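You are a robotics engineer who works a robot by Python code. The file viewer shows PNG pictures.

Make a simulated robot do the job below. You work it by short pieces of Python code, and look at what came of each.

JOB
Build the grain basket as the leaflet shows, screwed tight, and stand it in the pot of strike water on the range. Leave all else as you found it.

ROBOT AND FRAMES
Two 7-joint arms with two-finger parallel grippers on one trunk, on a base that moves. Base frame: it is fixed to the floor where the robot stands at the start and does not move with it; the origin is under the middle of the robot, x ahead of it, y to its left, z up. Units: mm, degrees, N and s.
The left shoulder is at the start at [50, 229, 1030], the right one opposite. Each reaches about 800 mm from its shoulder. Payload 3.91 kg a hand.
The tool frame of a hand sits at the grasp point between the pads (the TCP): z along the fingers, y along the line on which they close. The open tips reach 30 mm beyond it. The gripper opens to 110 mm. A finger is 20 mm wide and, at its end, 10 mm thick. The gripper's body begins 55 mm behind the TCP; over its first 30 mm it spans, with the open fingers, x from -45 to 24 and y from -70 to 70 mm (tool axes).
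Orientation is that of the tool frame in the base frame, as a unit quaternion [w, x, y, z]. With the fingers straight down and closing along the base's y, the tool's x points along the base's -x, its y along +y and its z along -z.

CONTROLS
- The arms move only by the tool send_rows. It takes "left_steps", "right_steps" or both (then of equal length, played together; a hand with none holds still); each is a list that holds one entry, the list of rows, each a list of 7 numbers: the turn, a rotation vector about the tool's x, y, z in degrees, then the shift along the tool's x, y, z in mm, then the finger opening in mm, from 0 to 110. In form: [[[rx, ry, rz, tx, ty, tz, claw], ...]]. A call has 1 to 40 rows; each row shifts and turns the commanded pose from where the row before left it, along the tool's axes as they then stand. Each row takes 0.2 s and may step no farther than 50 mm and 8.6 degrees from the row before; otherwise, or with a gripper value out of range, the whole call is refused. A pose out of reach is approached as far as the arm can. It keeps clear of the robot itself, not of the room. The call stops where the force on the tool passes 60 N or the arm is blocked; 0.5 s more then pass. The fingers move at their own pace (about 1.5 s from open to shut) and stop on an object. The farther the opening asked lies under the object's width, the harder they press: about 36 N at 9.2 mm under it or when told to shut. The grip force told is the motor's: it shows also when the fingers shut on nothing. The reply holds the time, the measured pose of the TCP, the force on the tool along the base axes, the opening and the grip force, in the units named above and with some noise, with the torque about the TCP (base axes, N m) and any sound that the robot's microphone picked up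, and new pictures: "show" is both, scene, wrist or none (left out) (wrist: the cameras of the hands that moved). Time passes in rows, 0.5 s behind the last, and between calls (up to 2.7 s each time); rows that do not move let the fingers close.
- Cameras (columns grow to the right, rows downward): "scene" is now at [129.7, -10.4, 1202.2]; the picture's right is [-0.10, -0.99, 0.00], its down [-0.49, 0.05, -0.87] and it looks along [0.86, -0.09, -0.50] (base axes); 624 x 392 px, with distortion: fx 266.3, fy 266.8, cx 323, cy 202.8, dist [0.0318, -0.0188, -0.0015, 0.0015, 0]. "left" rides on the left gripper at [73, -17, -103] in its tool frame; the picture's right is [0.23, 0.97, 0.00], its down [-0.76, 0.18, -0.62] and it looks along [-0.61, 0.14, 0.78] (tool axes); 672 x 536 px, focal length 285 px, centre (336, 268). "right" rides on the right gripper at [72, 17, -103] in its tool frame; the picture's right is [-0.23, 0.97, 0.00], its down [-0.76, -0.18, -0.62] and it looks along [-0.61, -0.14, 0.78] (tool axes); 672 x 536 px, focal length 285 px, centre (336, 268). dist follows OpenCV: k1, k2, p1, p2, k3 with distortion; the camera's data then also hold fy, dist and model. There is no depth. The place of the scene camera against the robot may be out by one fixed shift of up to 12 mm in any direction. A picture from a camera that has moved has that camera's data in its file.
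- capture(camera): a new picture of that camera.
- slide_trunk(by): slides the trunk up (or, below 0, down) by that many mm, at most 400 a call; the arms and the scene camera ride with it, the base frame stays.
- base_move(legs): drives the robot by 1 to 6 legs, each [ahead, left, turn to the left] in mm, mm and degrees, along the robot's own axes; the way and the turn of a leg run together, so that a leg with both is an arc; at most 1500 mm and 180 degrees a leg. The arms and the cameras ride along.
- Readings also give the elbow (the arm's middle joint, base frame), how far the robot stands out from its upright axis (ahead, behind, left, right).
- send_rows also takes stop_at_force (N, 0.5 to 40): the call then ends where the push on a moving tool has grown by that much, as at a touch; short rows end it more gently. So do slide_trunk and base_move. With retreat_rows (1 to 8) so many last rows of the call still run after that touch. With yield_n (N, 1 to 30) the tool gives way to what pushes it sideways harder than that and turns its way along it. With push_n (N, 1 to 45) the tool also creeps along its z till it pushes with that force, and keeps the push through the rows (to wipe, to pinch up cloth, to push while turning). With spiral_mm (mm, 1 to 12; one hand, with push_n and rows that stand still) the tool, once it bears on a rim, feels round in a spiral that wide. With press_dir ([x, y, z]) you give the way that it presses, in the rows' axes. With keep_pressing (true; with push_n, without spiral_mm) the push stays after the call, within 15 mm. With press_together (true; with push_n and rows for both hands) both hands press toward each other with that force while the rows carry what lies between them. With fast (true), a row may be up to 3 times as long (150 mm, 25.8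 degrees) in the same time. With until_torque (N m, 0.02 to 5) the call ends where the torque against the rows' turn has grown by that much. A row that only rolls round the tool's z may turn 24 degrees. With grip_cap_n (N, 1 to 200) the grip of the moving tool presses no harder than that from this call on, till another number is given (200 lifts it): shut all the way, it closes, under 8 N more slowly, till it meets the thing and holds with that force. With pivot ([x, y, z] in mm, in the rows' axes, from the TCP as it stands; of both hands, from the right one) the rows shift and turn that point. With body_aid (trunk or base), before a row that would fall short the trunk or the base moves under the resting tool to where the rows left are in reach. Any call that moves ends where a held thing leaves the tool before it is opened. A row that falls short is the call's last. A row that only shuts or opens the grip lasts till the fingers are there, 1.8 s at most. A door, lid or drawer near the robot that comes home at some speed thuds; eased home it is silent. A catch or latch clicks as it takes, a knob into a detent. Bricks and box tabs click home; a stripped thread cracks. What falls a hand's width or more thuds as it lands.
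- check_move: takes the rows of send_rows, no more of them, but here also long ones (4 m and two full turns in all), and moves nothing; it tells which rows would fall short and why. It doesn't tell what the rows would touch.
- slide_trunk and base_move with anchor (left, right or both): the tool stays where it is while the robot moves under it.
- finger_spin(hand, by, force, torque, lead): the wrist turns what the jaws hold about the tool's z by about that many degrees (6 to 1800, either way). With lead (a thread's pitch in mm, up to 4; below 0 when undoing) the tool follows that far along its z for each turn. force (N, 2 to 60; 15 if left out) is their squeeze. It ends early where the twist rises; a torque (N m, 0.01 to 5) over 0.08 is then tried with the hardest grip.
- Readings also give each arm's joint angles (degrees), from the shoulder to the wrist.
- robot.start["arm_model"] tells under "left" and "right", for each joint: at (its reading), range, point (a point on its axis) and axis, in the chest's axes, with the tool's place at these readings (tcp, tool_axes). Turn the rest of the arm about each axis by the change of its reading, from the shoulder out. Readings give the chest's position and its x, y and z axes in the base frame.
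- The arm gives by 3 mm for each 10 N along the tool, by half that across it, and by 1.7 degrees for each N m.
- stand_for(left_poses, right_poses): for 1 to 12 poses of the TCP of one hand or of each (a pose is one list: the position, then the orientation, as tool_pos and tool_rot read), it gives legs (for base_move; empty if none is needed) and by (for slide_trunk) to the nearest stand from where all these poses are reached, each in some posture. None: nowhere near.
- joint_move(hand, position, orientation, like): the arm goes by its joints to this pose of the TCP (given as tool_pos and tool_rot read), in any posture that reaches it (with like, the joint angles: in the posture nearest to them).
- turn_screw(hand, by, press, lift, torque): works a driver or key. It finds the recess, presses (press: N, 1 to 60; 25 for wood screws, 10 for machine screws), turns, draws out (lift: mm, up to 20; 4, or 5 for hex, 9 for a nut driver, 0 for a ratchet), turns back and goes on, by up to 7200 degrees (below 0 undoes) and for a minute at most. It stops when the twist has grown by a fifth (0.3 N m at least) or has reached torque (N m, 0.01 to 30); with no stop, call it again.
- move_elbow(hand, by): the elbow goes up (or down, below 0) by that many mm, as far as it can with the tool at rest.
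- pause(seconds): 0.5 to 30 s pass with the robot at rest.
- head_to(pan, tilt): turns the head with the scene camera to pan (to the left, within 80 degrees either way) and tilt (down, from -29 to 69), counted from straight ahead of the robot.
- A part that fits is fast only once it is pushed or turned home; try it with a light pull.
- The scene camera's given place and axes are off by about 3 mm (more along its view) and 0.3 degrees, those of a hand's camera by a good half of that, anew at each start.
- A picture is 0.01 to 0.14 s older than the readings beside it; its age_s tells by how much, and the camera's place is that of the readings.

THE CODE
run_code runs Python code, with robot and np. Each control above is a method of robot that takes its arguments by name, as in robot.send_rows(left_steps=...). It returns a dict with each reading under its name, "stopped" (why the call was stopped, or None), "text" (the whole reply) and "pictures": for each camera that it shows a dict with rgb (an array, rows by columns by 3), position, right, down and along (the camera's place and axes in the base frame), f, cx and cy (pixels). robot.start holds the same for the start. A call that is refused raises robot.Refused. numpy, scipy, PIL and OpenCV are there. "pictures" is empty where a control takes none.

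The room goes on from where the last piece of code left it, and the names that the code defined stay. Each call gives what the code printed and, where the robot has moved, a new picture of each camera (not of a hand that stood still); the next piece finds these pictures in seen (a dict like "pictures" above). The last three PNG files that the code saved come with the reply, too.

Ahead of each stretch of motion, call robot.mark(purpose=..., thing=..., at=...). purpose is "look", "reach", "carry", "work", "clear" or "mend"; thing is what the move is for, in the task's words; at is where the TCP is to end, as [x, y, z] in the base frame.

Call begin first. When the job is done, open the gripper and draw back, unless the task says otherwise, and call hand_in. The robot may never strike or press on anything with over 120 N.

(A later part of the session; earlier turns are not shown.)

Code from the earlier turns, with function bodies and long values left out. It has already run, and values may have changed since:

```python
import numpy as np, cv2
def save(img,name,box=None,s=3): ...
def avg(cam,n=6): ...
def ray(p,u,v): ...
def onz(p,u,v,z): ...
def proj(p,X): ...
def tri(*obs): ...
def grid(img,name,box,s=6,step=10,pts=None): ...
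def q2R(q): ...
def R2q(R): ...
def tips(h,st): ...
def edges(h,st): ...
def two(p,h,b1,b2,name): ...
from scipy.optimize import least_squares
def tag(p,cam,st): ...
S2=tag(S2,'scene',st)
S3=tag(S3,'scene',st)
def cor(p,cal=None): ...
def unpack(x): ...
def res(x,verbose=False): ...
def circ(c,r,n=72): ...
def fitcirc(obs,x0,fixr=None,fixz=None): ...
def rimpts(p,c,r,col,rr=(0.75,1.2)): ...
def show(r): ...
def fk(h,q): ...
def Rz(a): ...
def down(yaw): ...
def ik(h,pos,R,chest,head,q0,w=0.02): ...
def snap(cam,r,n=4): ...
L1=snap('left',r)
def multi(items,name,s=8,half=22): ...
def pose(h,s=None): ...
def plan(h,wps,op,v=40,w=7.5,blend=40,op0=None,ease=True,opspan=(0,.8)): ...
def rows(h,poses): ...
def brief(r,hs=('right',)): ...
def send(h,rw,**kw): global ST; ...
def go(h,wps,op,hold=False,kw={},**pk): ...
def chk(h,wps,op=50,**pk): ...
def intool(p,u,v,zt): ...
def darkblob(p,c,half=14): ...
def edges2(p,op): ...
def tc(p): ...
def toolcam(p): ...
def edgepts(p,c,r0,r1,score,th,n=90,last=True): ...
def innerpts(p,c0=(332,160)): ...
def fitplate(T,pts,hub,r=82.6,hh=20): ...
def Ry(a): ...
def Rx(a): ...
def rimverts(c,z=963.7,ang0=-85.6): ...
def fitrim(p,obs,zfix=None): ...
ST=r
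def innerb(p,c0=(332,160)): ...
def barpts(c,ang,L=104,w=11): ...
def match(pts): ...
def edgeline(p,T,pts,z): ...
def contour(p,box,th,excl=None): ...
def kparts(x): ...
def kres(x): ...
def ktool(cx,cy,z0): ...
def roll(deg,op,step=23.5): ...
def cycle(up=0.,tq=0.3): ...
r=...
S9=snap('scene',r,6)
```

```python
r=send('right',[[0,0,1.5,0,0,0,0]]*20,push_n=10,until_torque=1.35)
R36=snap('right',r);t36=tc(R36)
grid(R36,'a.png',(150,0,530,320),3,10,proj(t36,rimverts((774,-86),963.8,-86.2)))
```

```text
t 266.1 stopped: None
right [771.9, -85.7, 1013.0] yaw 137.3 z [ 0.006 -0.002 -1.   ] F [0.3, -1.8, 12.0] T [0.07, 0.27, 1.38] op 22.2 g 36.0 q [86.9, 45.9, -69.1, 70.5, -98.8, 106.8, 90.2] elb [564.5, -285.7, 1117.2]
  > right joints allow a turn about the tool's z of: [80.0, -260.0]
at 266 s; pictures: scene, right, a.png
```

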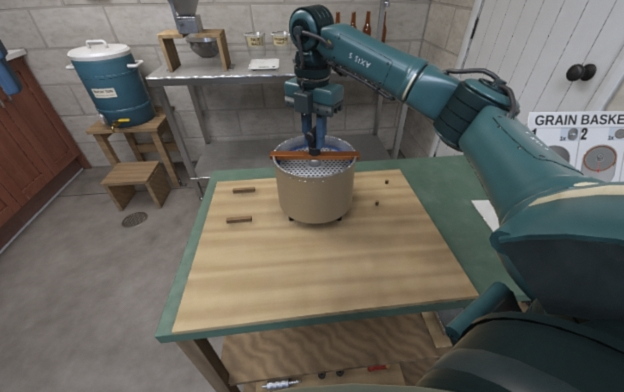

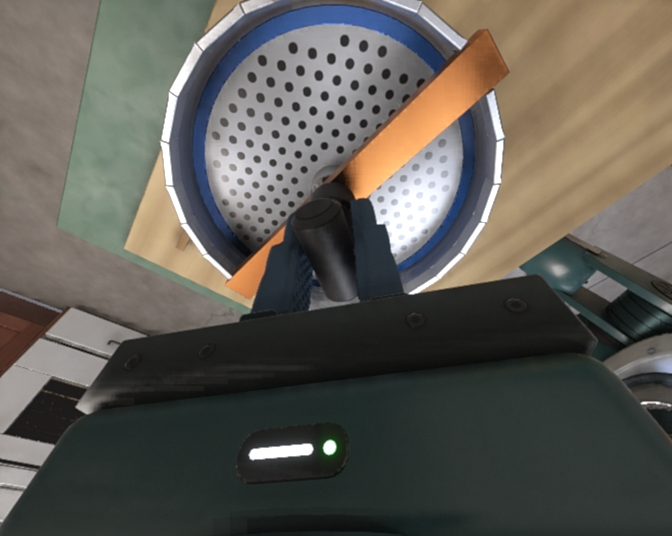

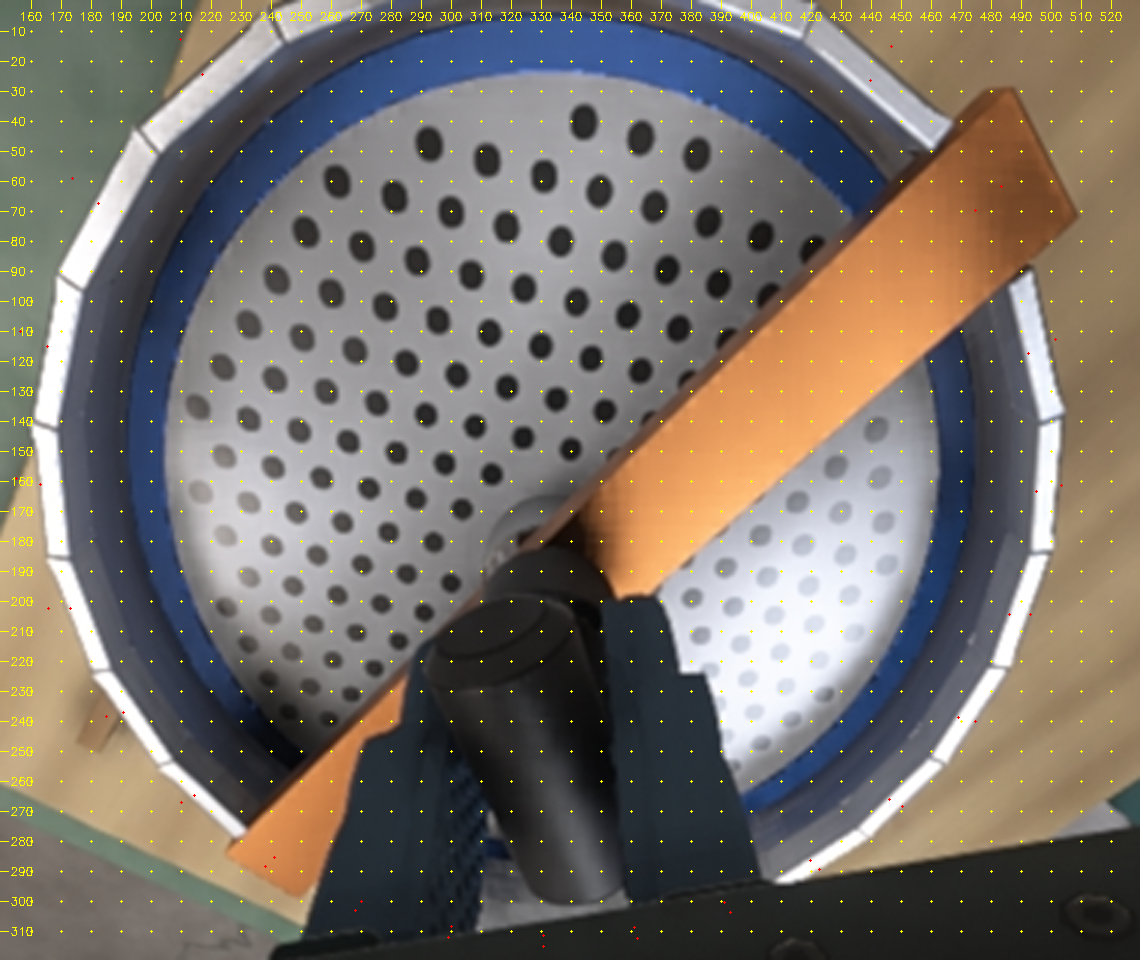

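```python
grid(S2,'a.png',(280,60,460,260),6,10)
grid(S3,'b.png',(0,30,250,300),4,10)
tL1=tc(L1)
grid(L1,'c.png',(410,60,672,430),3,20)
```

```text
at 266 s; pictures: a.png, b.png, c.png
```

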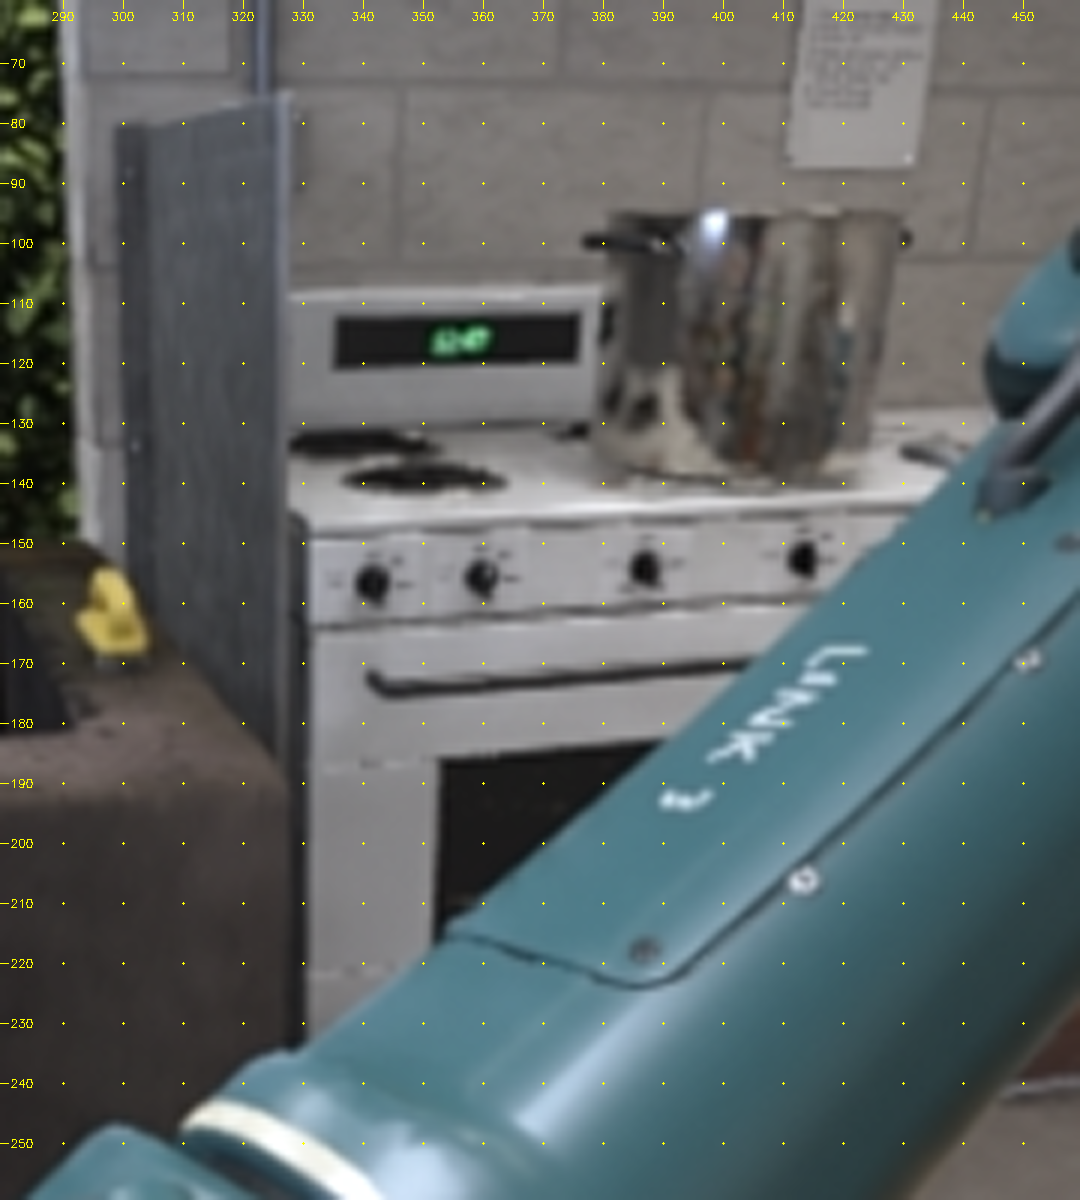

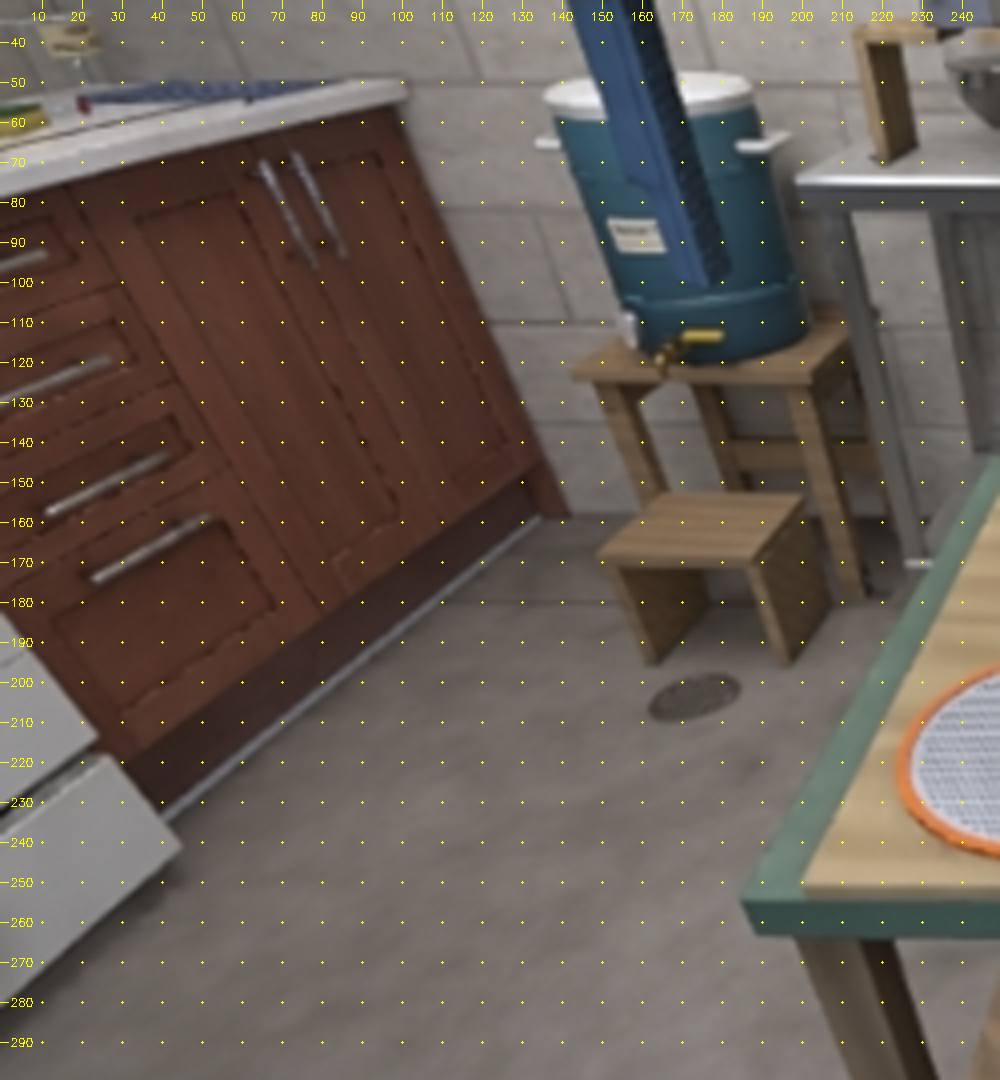

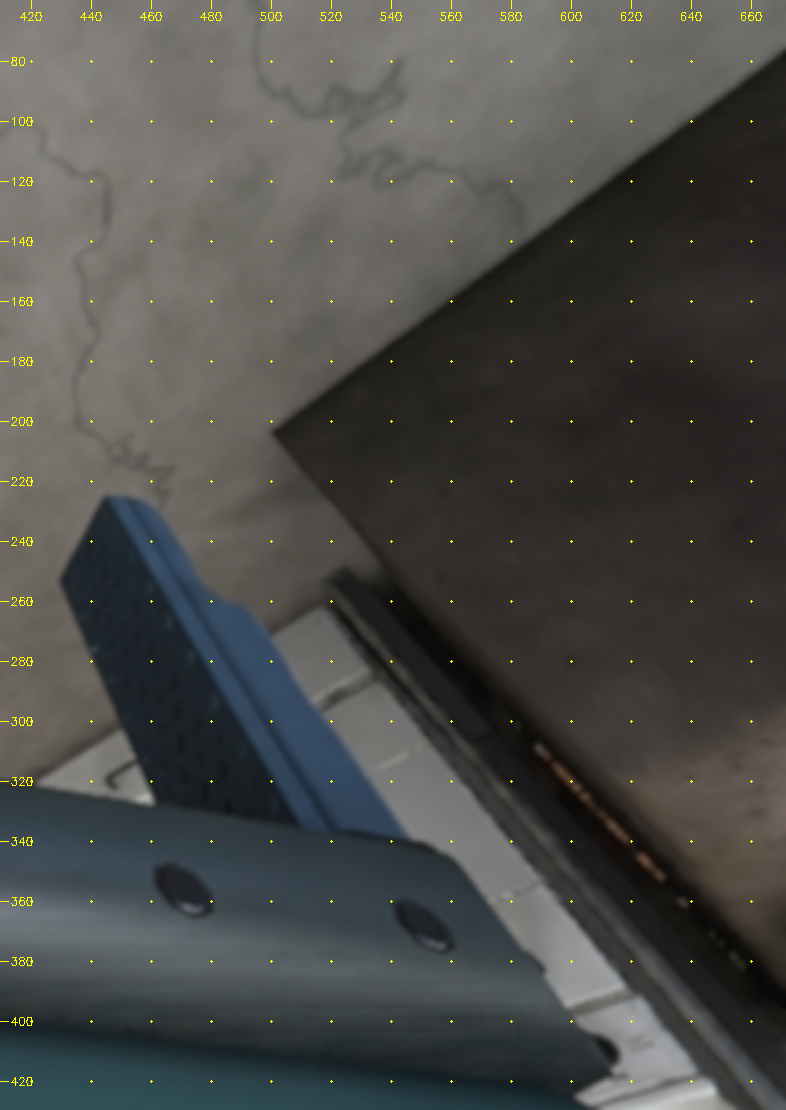

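```python
cS2=cor(S2);cS3=cor(S3)
print('trough corner',onz(tL1,500.5,203.5,0).round(),onz(tL1,670,77,0).round(),onz(tL1,538,249,0).round())
print('screen foot',onz(tL1,518,253,0).round(),'range left foot',onz(tL1,517,261,40).round())
print('range right foot',onz(cS3,45,241,40).round(),onz(cS3,0,279,40).round(),'plinth',onz(cS3,41,234,0).round(),onz(cS3,135,159,0).round())
print('step',onz(cS3,162,195.5,0).round(),onz(cS3,196,195.5,0).round())
print('panel corner',tri((tL1,622,390.5),(cS2,331.5,164.5)),tri((tL1,644,419),(cS2,331,149.5)))
for y in(1500,1550,1600,1650,1700):
    o,d=ray(cS2,405.5,95.5);X=o+d*(y-o[1])/d[1];o,d=ray(cS2,381,95.5);o2,d2=ray(cS2,430,95.5);o3,d3=ray(cS2,401,138)
    print(X.round(),'dia',round(np.linalg.norm(X-o)*np.arccos(d@d2)),'bottom',(o3+d3*(y-o[1])/d3[1]).round())
```

```text
trough corner [ 460. 1285.    0.] [-243. 1329.    0.] [ 490. 1701.    0.]
screen foot [ 574. 1638.    0.] range left foot [ 605. 1642.   40.]
range right foot [1367. 1595.   40.] [1086. 1625.   40.] plinth [1477. 1726.    0.] [2507. 1646.    0.]
step [1879. 1139.   -0.] [1867.  880.    0.]
panel corner (array([ 606.1, 1609.1,  805.7]), [6.7, 6.7]) (array([ 611.8, 1637.2,  891.9]), [6.7, 6.7])
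[1006. 1500. 1189.] dia 263 bottom [1009. 1500.  955.]
[1039. 1550. 1188.] dia 273 bottom [1043. 1550.  946.]
[1073. 1600. 1187.] dia 282 bottom [1077. 1600.  937.]
[1107. 1650. 1186.] dia 292 bottom [1111. 1650.  928.]
[1141. 1700. 1185.] dia 301 bottom [1145. 1700.  918.]
at 266 s; pictures: none, as the robot has not moved
```

```python
robot.mark(purpose="carry",thing="grain basket",at=[640,-20,1075])
tp,tR=pose('right')
ps=[(tp+[0,0,1.5],down(139.5),0),(tp+[0,0,4],down(141),0),(tp+[0,0,9],down(141),0),(tp+[0,0,17],down(141),0),(tp+[0,0,27],down(141),0),(tp+[0,0,35],down(141),0),(tp+[0,0,38],down(141),0),(tp+[0,0,38],down(141),0),(tp+[0,0,38],down(141),0)]
r=send('right',rows('right',ps))
S9=snap('scene',r,6);save(S9,'b.png',(245,80,385,240),7)
```

```text
t 268.6 stopped: None
right [773.9, -86.5, 1045.7] yaw 138.2 z [-0.009 -0.001 -1.   ] F [1.0, 0.7, -16.2] T [-0.04, -0.02, 0.01] op 21.1 g 35.8 q [93.9, 45.2, -74.6, 67.6, -94.1, 108.1, 88.6] elb [565.0, -282.5, 1148.0]
  > left_mean force: [-0.41, -0.2, -0.02]
  > right_mean force: [-0.28, -0.03, -16.39]
  > right joints allow a turn about the tool's z of: [80.0, -260.0]
at 269 s; pictures: scene, right, b.png
```

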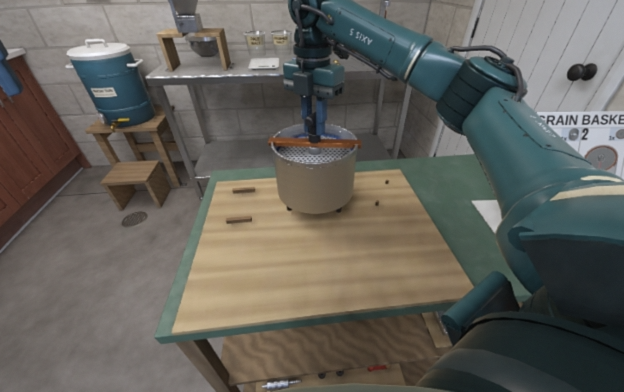

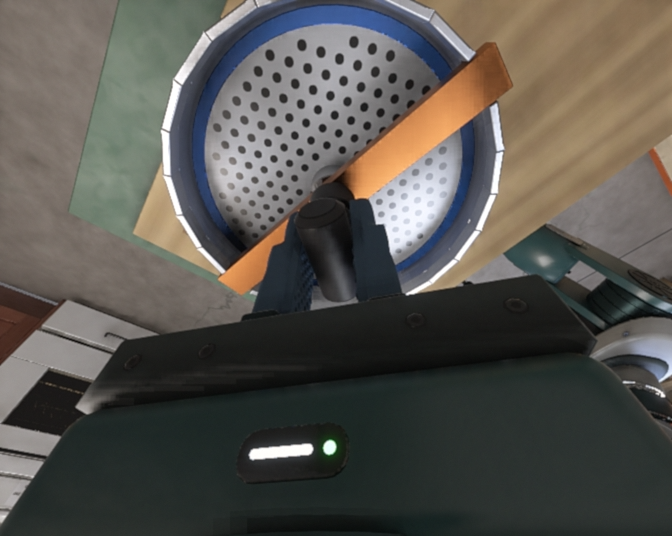

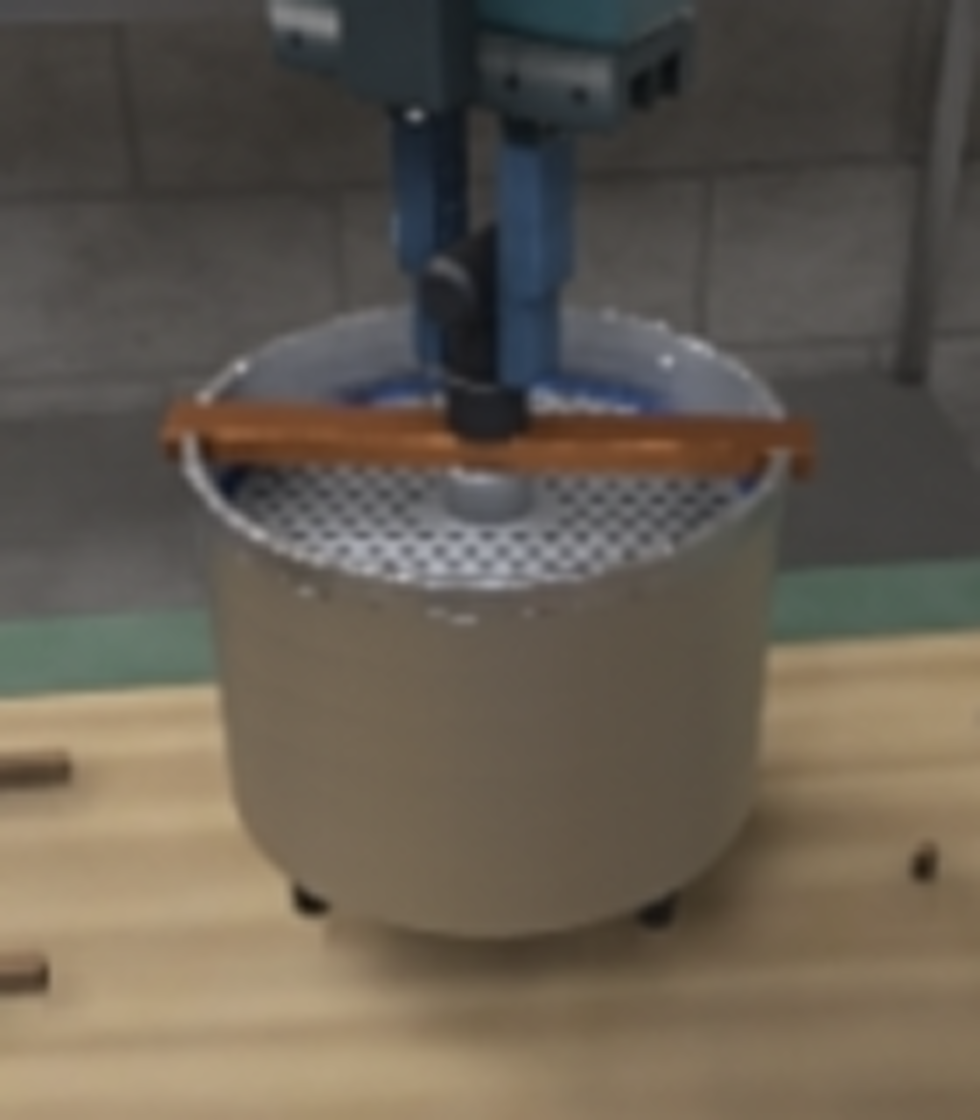

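```python
qn=np.array(r['right_joint angles']);ch=np.array([0,0,1281.])
for rel in [(520,-229),(480,-229),(450,-229),(420,-300),(418,-379),(450,-150),(480,-130),(550,-229)]:
    q=qn.copy();out=[]
    for z in list(range(1200,1461,20)):
        q,e=ik('right',(*rel,z),down(114),ch,0,q)
        if z in(1300,1400,1420,1440,1460):out.append((z,round(e,1)))
        if z==1420:q14=q.copy()
    print(rel,out,q14.round(),(fk('right',q14)[2][3]+ch).round())
```

```text
(520, -229) [(1300, np.float64(0.0)), (1400, np.float64(0.0)), (1420, np.float64(0.0)), (1440, np.float64(0.0)), (1460, np.float64(0.1))] [ 132.   22. -109.   48.  -60.  115.   92.] [ 271. -330. 1474.]
(480, -229) [(1300, np.float64(0.0)), (1400, np.float64(0.0)), (1420, np.float64(0.0)), (1440, np.float64(0.0)), (1460, np.float64(0.0))] [ 135.   30. -105.   63.  -59.  115.  101.] [ 250. -367. 1474.]
(450, -229) [(1300, np.float64(0.0)), (1400, np.float64(0.0)), (1420, np.float64(0.0)), (1440, np.float64(0.0)), (1460, np.float64(0.0))] [ 137.   34. -103.   72.  -57.  115.  106.] [ 235. -388. 1473.]
(420, -300) [(1300, np.float64(0.0)), (1400, np.float64(0.0)), (1420, np.float64(0.0)), (1440, np.float64(0.0)), (1460, np.float64(0.0))] [ 146.   44. -114.   78.  -55.  115.   99.] [ 187. -431. 1473.]
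(418, -379) [(1300, np.float64(0.0)), (1400, np.float64(0.0)), (1420, np.float64(0.0)), (1440, np.float64(0.0)), (1460, np.float64(0.0))] [ 154.   48. -128.   72.  -57.  115.   84.] [ 159. -447. 1473.]
(450, -150) [(1300, np.float64(0.0)), (1400, np.float64(0.0)), (1420, np.float64(0.0)), (1440, np.float64(0.0)), (1460, np.float64(0.0))] [132.  25. -95.  70. -57. 115. 116.] [ 265. -344. 1473.]
(480, -130) [(1300, np.float64(0.0)), (1400, np.float64(0.0)), (1420, np.float64(0.0)), (1440, np.float64(0.0)), (1460, np.float64(0.0))] [130.  19. -96.  59. -59. 115. 111.] [ 280. -309. 1474.]
(550, -229) [(1300, np.float64(0.0)), (1400, np.float64(0.0)), (1420, np.float64(0.0)), (1440, np.float64(3.1)), (1460, np.float64(14.2))] [ 131.   13. -119.   31.  -55.  115.   81.] [ 288. -284. 1473.]
at 269 s; pictures: none, as the robot has not moved
```

```python
robot.mark(purpose="carry",thing="grain basket",at=[676,-72,1225])
r=go('right',[((676,-72,1078),down(138.2))],0,hold=True,v=22)
r=robot.slide_trunk(by=150);ST=r;brief(r)
r=robot.head_to(pan=45,tilt=38);ST=r
S10=snap('scene',r,4);cS10=cor(S10)
print(r['trunk travel left (down, up)'],r['chest position'],r['stands out'])
grid(S10,'a.png',(0,0,624,392),2,40)
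```

```text
t 270.3 stopped: None
right [674.9, -71.9, 1079.2] yaw 138.5 z [ 0.001 -0.003 -1.   ] F [0.4, 0.0, -16.4] T [-0.03, -0.02, -0.02] op 20.9 g 35.7 q [105.6, 53.8, -85.0, 93.6, -79.4, 106.9, 107.7] elb [541.6, -325.2, 1178.7]
  > right joints allow a turn about the tool's z of: [60.0, -280.0]
t 272.7 stopped: None
right [674.9, -73.0, 1228.5] yaw 138.5 z [-0.001 -0.004 -1.   ] F [0.0, 0.3, -16.1] T [0.01, -0.02, -0.01] op 20.9 g 35.6 q [106.0, 53.9, -85.9, 93.8, -79.2, 106.3, 107.7] elb [539.3, -325.1, 1330.2]
[-495.0, 8.0] [129.1, -1.2, 1274.1] [530.0, 295.0, 378.0, 532.0]
at 275 s; pictures: scene, right, left, a.png
```

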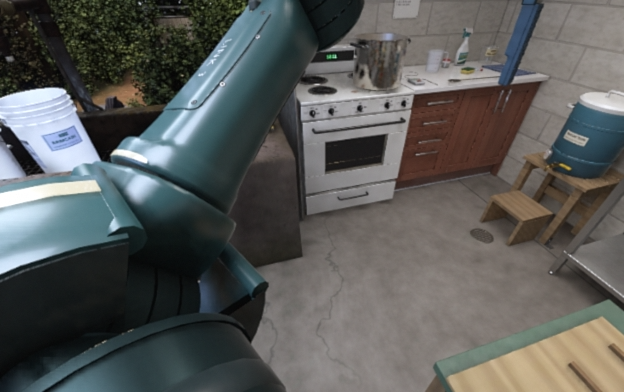

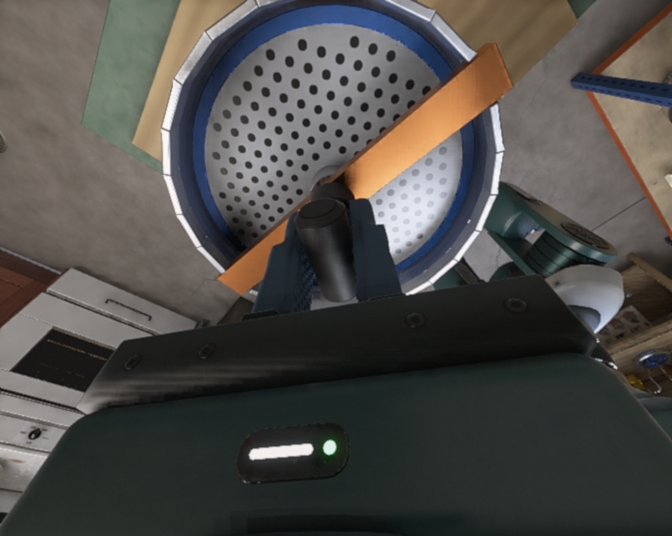

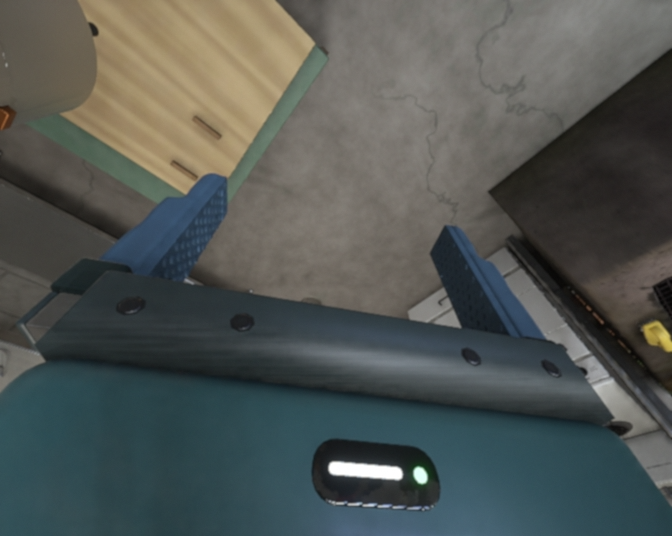

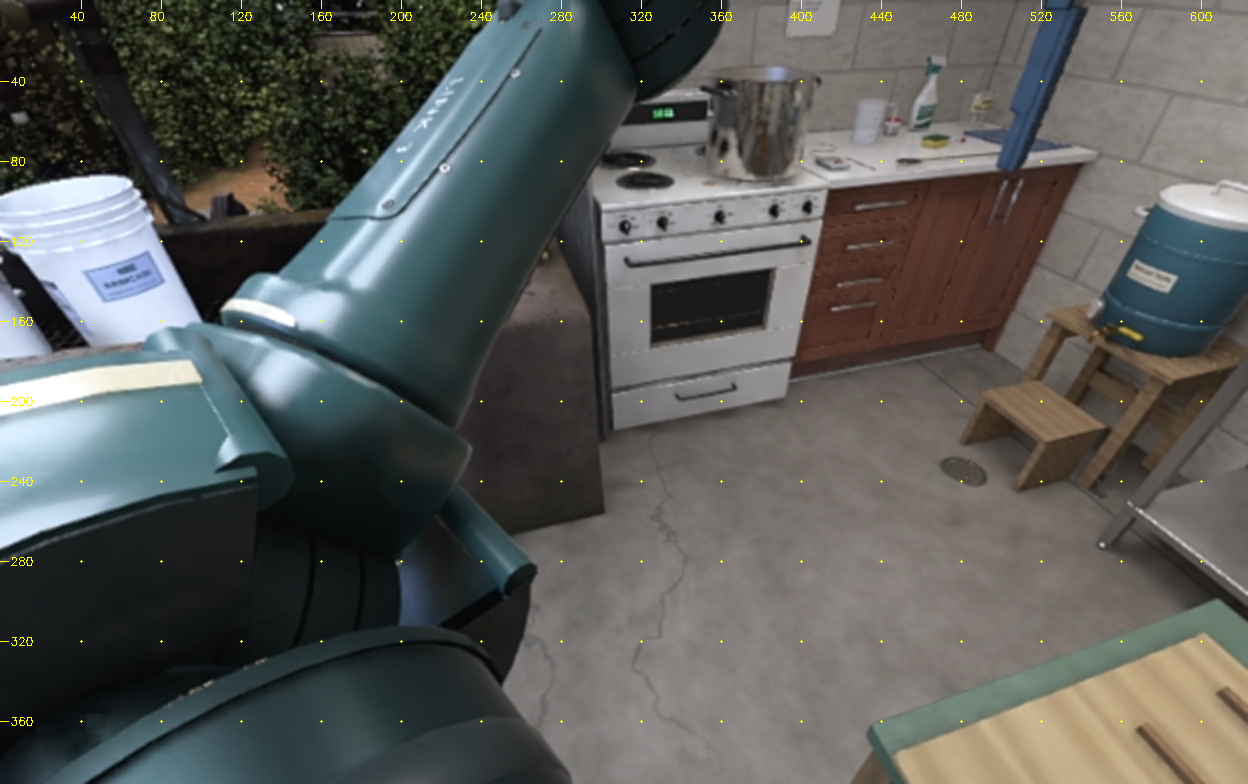

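```python
def legs(ws):
    x,y,h=ST['robot x, y, heading'];out=[];path=[]
    for X,Y,H in ws:
        dh=H-h;v=(Rz(-(h+dh/2))@[X-x,Y-y,0])[:2]/np.sinc(dh/360)
        out.append([float(round(v[0],1)),float(round(v[1],1)),float(round(dh,1))])
        for t in np.linspace(0,1,20):path.append(np.array([x,y])+(Rz(h+dh*t/2)@[*v*t*np.sinc(dh*t/360),0])[:2])
        x,y,h=X,Y,H
    return out,np.array(path)
print('trough',onz(cS10,302,256.5,0).round(),'range feet',onz(cS10,306,215,40).round(),onz(cS10,393,199,40).round())
L_,path=legs([(55,340,36),(380,745,58),(1010,860,102)]);print(L_)
def segd(P,a,b):
    a,b=np.array(a,float),np.array(b,float);t=np.clip((P-a)@(b-a)/((b-a)@(b-a)),0,1);return np.linalg.norm(P-a-np.outer(t,b-a),axis=1)
print(segd(path,(482,236),(440,-500)).round()[::4],segd(path,(482,236),(985,204)).min(),segd(path,(460,1285),(-243,1329)).min())
robot.mark(purpose="carry",thing="grain basket",at=[1195,1380,1228])
robot.head_to(pan=-12,tilt=26)
r=robot.base_move(legs=L_);ST=r;brief(r);print(r['robot x, y, heading'])
S11=snap('scene',r,6);cS11=cor(S11);R37=snap('right',r)
grid(S11,'a.png',(0,0,624,392),2,40)
```

```text
trough [ 469. 1268.    0.] range feet [ 612. 1625.   40.] [1365. 1563.   40.]
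[[109.8, 333.8, 11.6], [521.0, 38.8, 22.0], [228.2, -615.5, 44.0]]
[340. 354. 370. 390. 414. 439. 389. 375. 401. 460. 519. 493. 527. 609.
 722.] 374.8862672155855 543.9427409839819
t 294.9 stopped: None
right [1189.0, 1402.0, 1229.3] yaw -142.8 z [ 0.001 -0.002 -1.   ] F [0.1, -0.7, -15.8] T [0.0, 0.03, 0.0] op 20.9 g 35.7 q [106.1, 53.9, -85.8, 93.7, -79.2, 106.4, 107.7] elb [1413.0, 1220.1, 1331.8]
[1007.1, 878.9, 103.2]
at 295 s; pictures: scene, right, left, a.png
```

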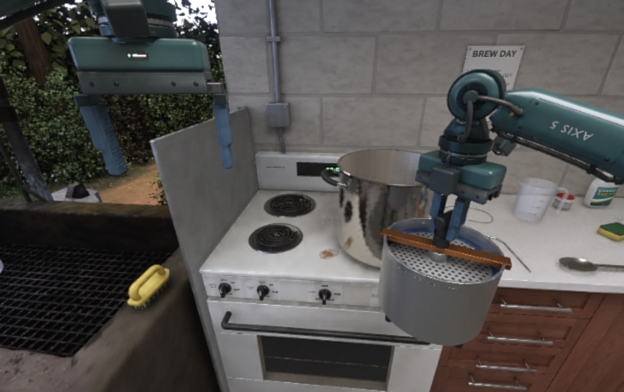

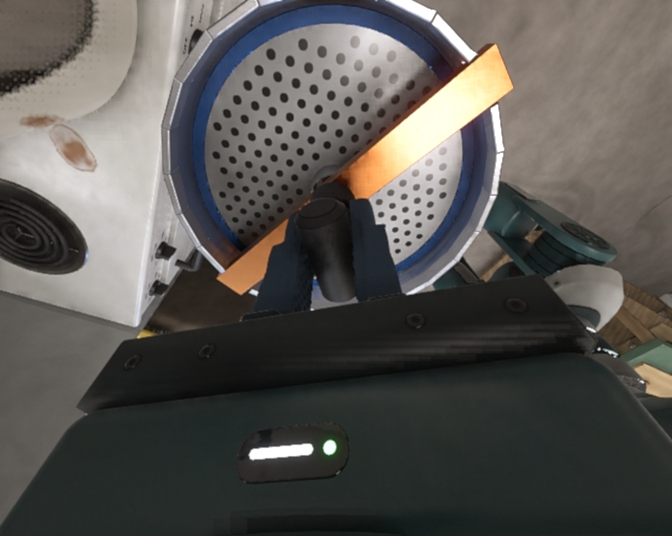

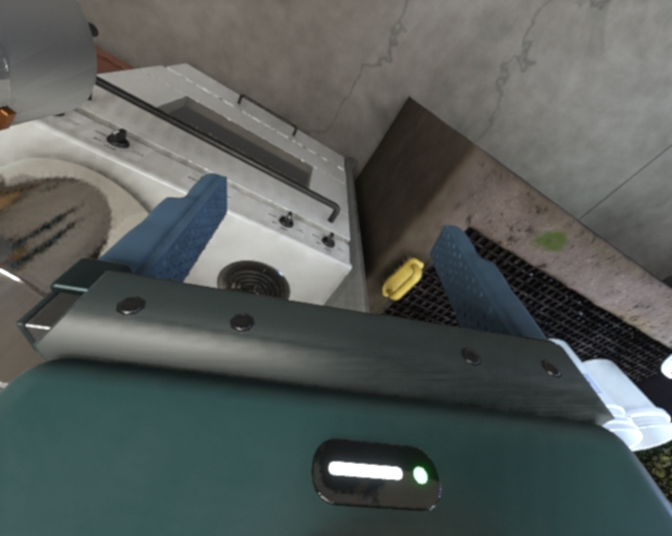

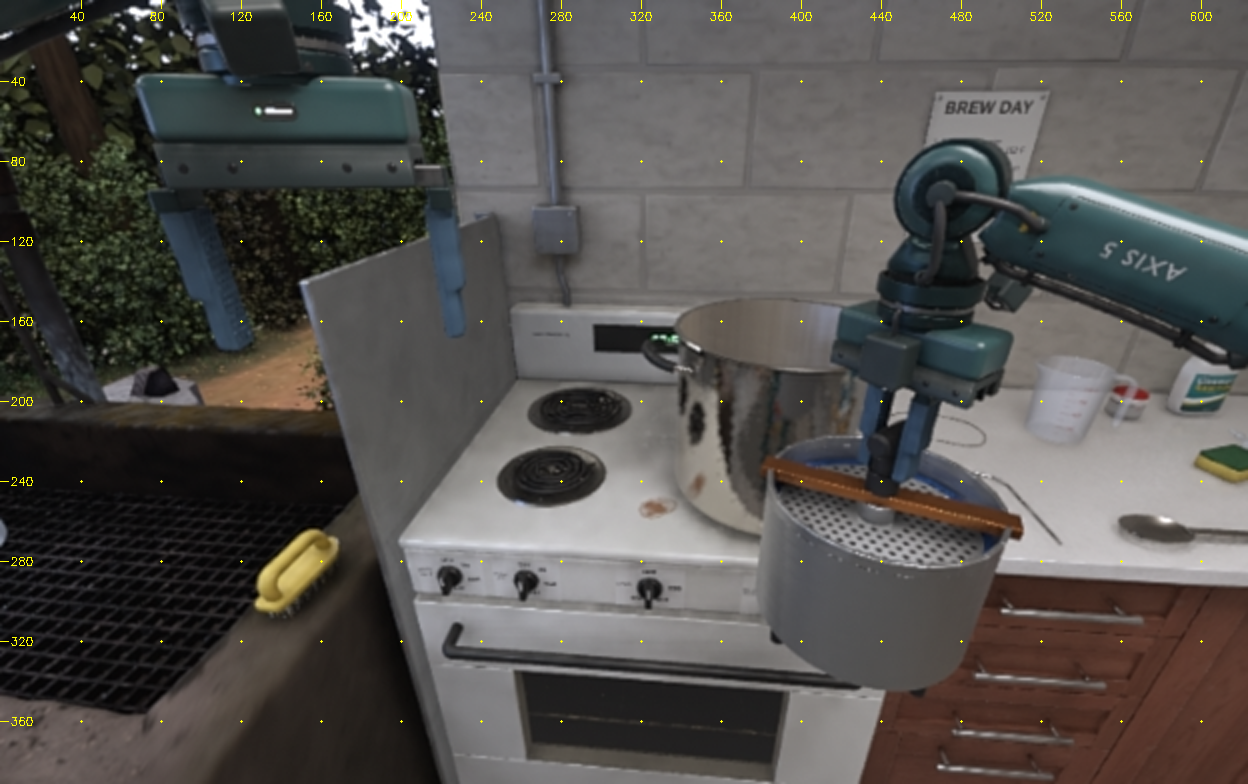

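```python
L2=snap('left',r);tL2=tc(L2)
grid(S11,'a.png',(310,135,440,280),8,5)
grid(S10,'b.png',(340,20,425,105),12,5)
grid(L2,'c.png',(0,60,380,340),3,10)
```

```text
at 295 s; pictures: a.png, b.png, c.png
```

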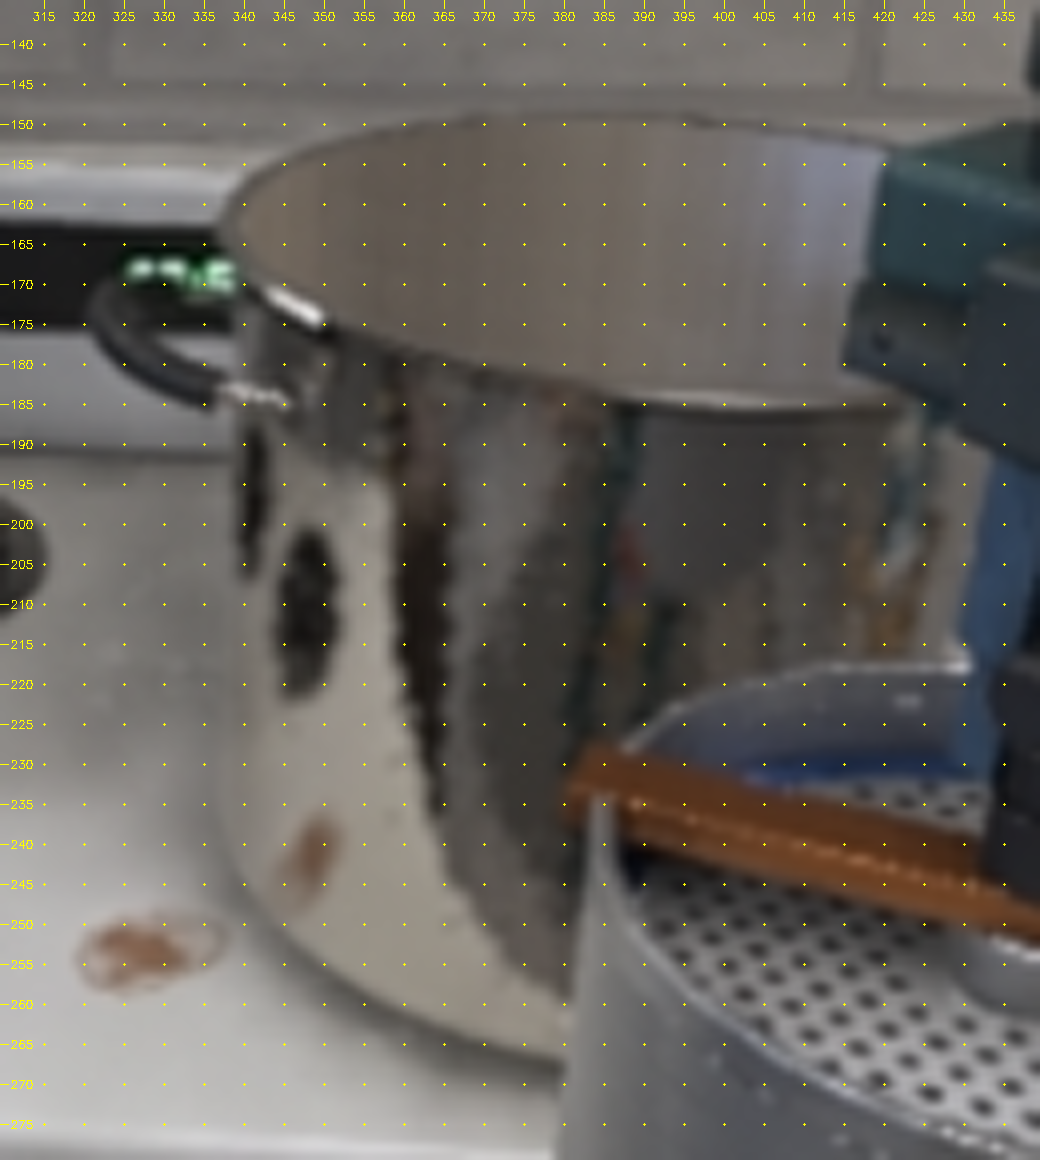

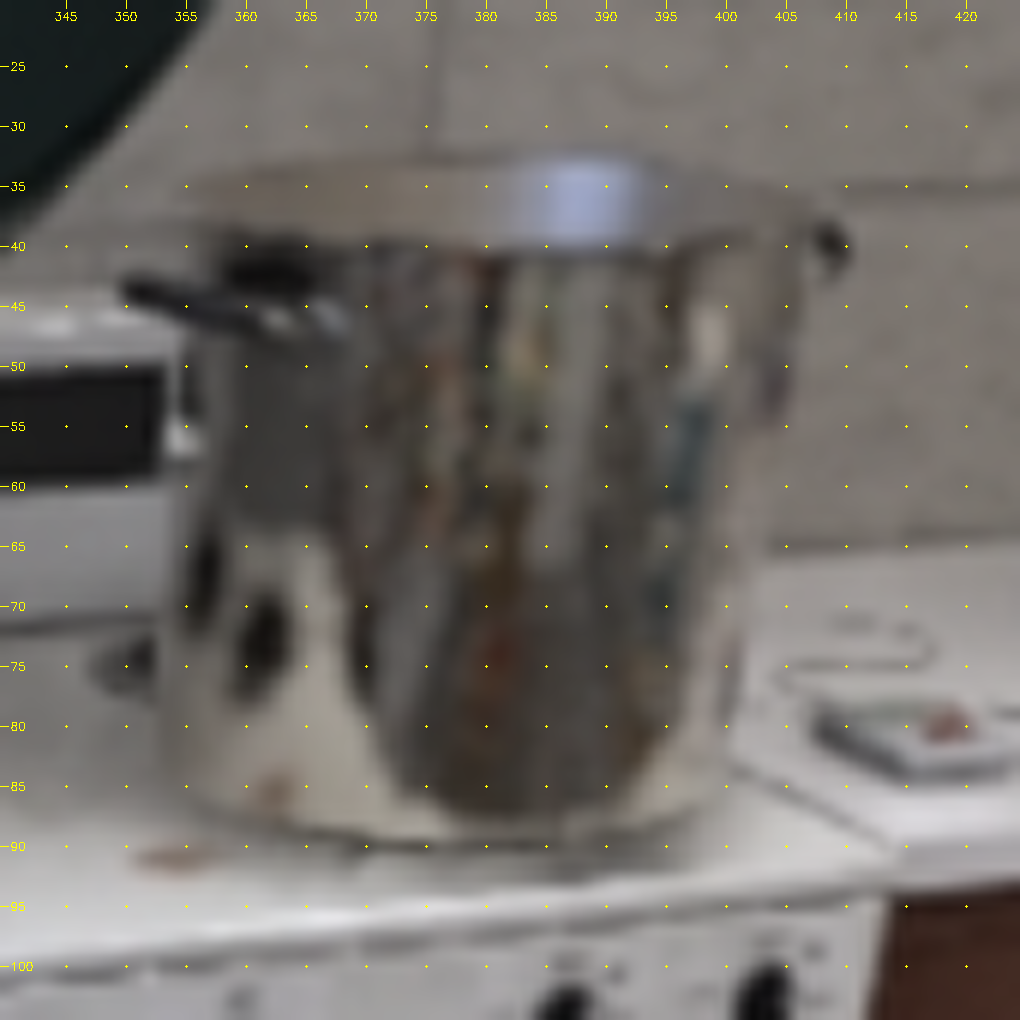

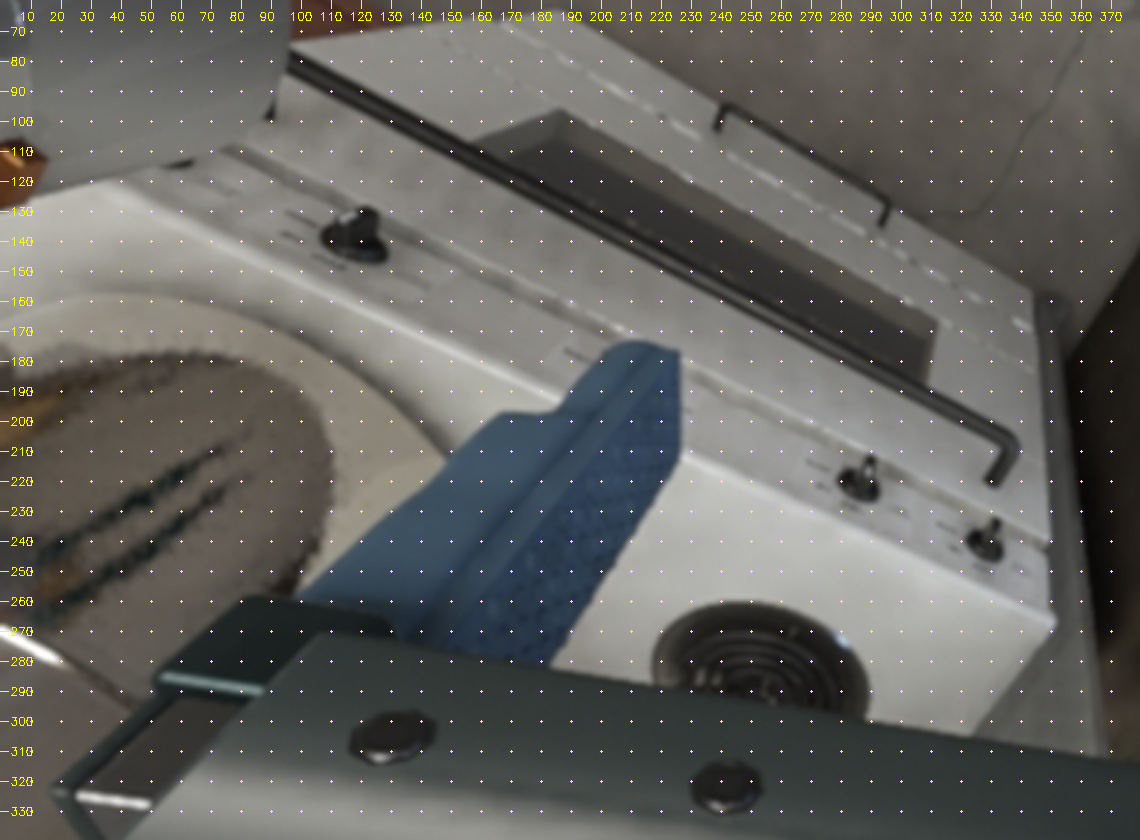

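```python
def fitc2(obs,x0):
    def f(x):
        e=[]
        for p,pts,w in obs:
            uv=proj(p,circ(x[:3],x[3],1440))
            e+=[w*np.min(np.linalg.norm(uv-np.array(q),axis=1)) for q in pts]
        return np.array(e)
    s=least_squares(f,x0,jac=lambda x:np.stack([(f(x+np.eye(4)[k]*.3)-f(x-np.eye(4)[k]*.3))/.6 for k in range(4)],1));return s.x.round(1),s.fun.round(1)
p11=[(337.5,163.5),(346,172.3),(360,178.5),(380,183),(400,185),(415,185),(345,155.5),(360,150.8),(380,149),(400,150),(418,153)]
p10=[(356,36.5),(407,37),(381,33),(381,40),(365,39),(395,39.5)]
print(fitc2([(cS11,p11,1),(cS10,p10,.7),(tL2,[(2,270),(18,280),(45,296)],1)],[1195,1780,1185,158]))
print('top corner',tri((cS11,200,271),(tL2,352,267)),'handle',tri((cS11,224,325),(tL2,337.5,207)),'knob',tri((cS11,325,295),(tL2,118,140)))
print('edge',onz(cS11,379,278,905),'screen top',tri((cS11,150.5,141),(cS2,327,75)))
print('bottom',[(z,fitcirc([(cS11,[(340,246),(350,256),(365,263.5),(378,267)]),(tL2,[(30,157),(60,157),(100,171),(130,192),(149,212)])],[1195,1780,z,155],fixz=z)) for z in(905,915,925)])
```

```text
(array([1197.8, 1787.4, 1191.4,  164.8]), array([0.2, 0.8, 0.3, 0.2, 0.1, 0. , 0.4, 0.1, 0.4, 0.3, 0.1, 0.2, 0.6,
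       0.6, 0.1, 0.2, 0.1, 0.1, 0.7, 1.5]))
top corner (array([ 598.5, 1658. ,  876.4]), [4.8, 4.8]) handle (array([ 674. , 1589.4,  717.1]), [3.7, 3.7]) knob (array([1021.6, 1435.8, 1064. ]), [43.3, 43.3])
edge [1156.10091711 1607.57289891  905.        ] screen top (array([ 583.4, 1633.2, 1293.2]), [0.6, 0.6])
bottom [(905, (array([1203.9, 1806.8,  905. ,  161.5]), 3.09)), (915, (array([1195.9, 1791.5,  915. ,  154.5]), 1.96)), (925, (array([1188.1, 1776.1, 3265.1,  147.5]), 1.18))]
at 295 s; pictures: none, as the robot has not moved
```

```python
POT=np.array([1197.8,1787.4,1191.4])
def chestT():
    return np.array(ST['chest position']),np.array(ST['chest axes']).T
cp,cR=chestT();tg=cp+cR@[500,-200,0];tg[2]=1428;print(cp,tg)
robot.mark(purpose="carry",thing="grain basket",at=[float(tg[0]),float(tg[1]),1428])
ps=plan('right',[(tg,down(-142.8))],0,op0=0,v=22);ps.append(ps[-1])
rw=rows('right',ps);c=robot.check_move(right_steps=[rw]);print(c['text'])
if 'every row is in reach' in c['text']:
    r=send('right',rw)
    S12=snap('scene',r,10);cS12=cor(S12);R38=snap('right',r)
    save(S12,'a.png',(445,30,545,135),10)
```

```text
[1011.3  879.4 1274.4] [1092.19 1411.79 1428.  ]
every row is in reach
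t 298.7 stopped: None
right [1091.0, 1412.5, 1426.7] yaw -142.8 z [ 0.002  0.001 -1.   ] F [-0.7, 0.2, -16.2] T [-0.02, 0.0, 0.03] op 20.9 g 36.2 q [136.2, 21.3, -110.6, 52.7, -54.4, 114.0, 97.1] elb [1270.2, 1204.5, 1485.5]
  > right joints allow a turn about the tool's z of: [80.0, -270.0]
at 299 s; pictures: scene, right, a.png
```

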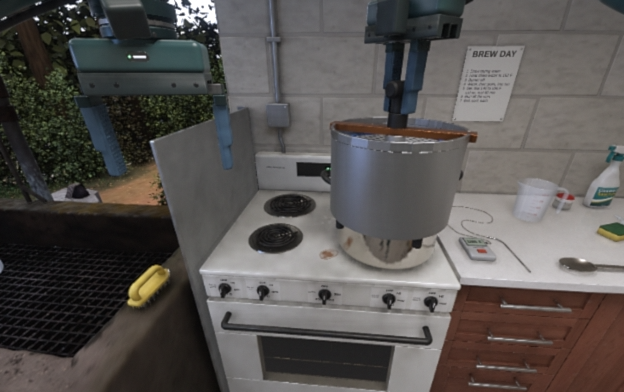

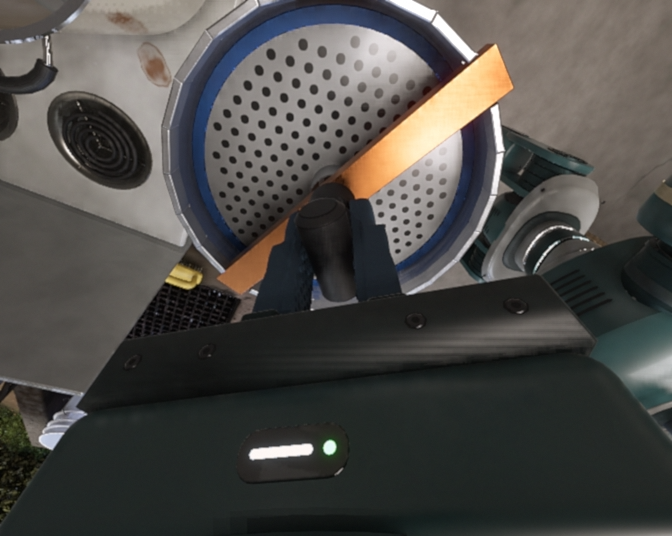

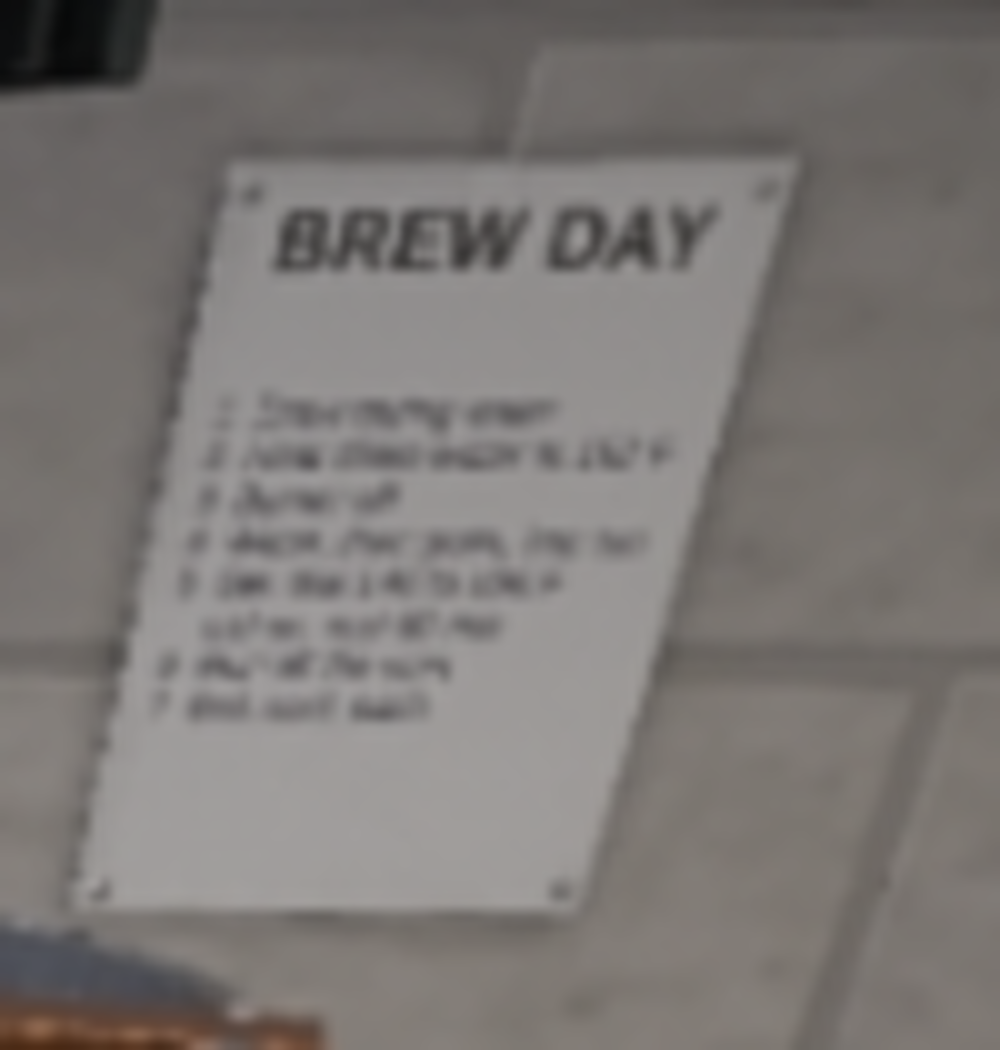

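```python
t38=tc(R38)
grid(R38,'a.png',(0,0,230,110),5,10,proj(t38,circ(POT,164.8,240)))
d=POT-np.array(ST['right_tool_pos']);cp,cR=chestT();v=cR.T@[d[0],d[1],0];print(v)
```

```text
[ 340.71109 -189.39338    0.5569 ]
at 299 s; pictures: a.png
```

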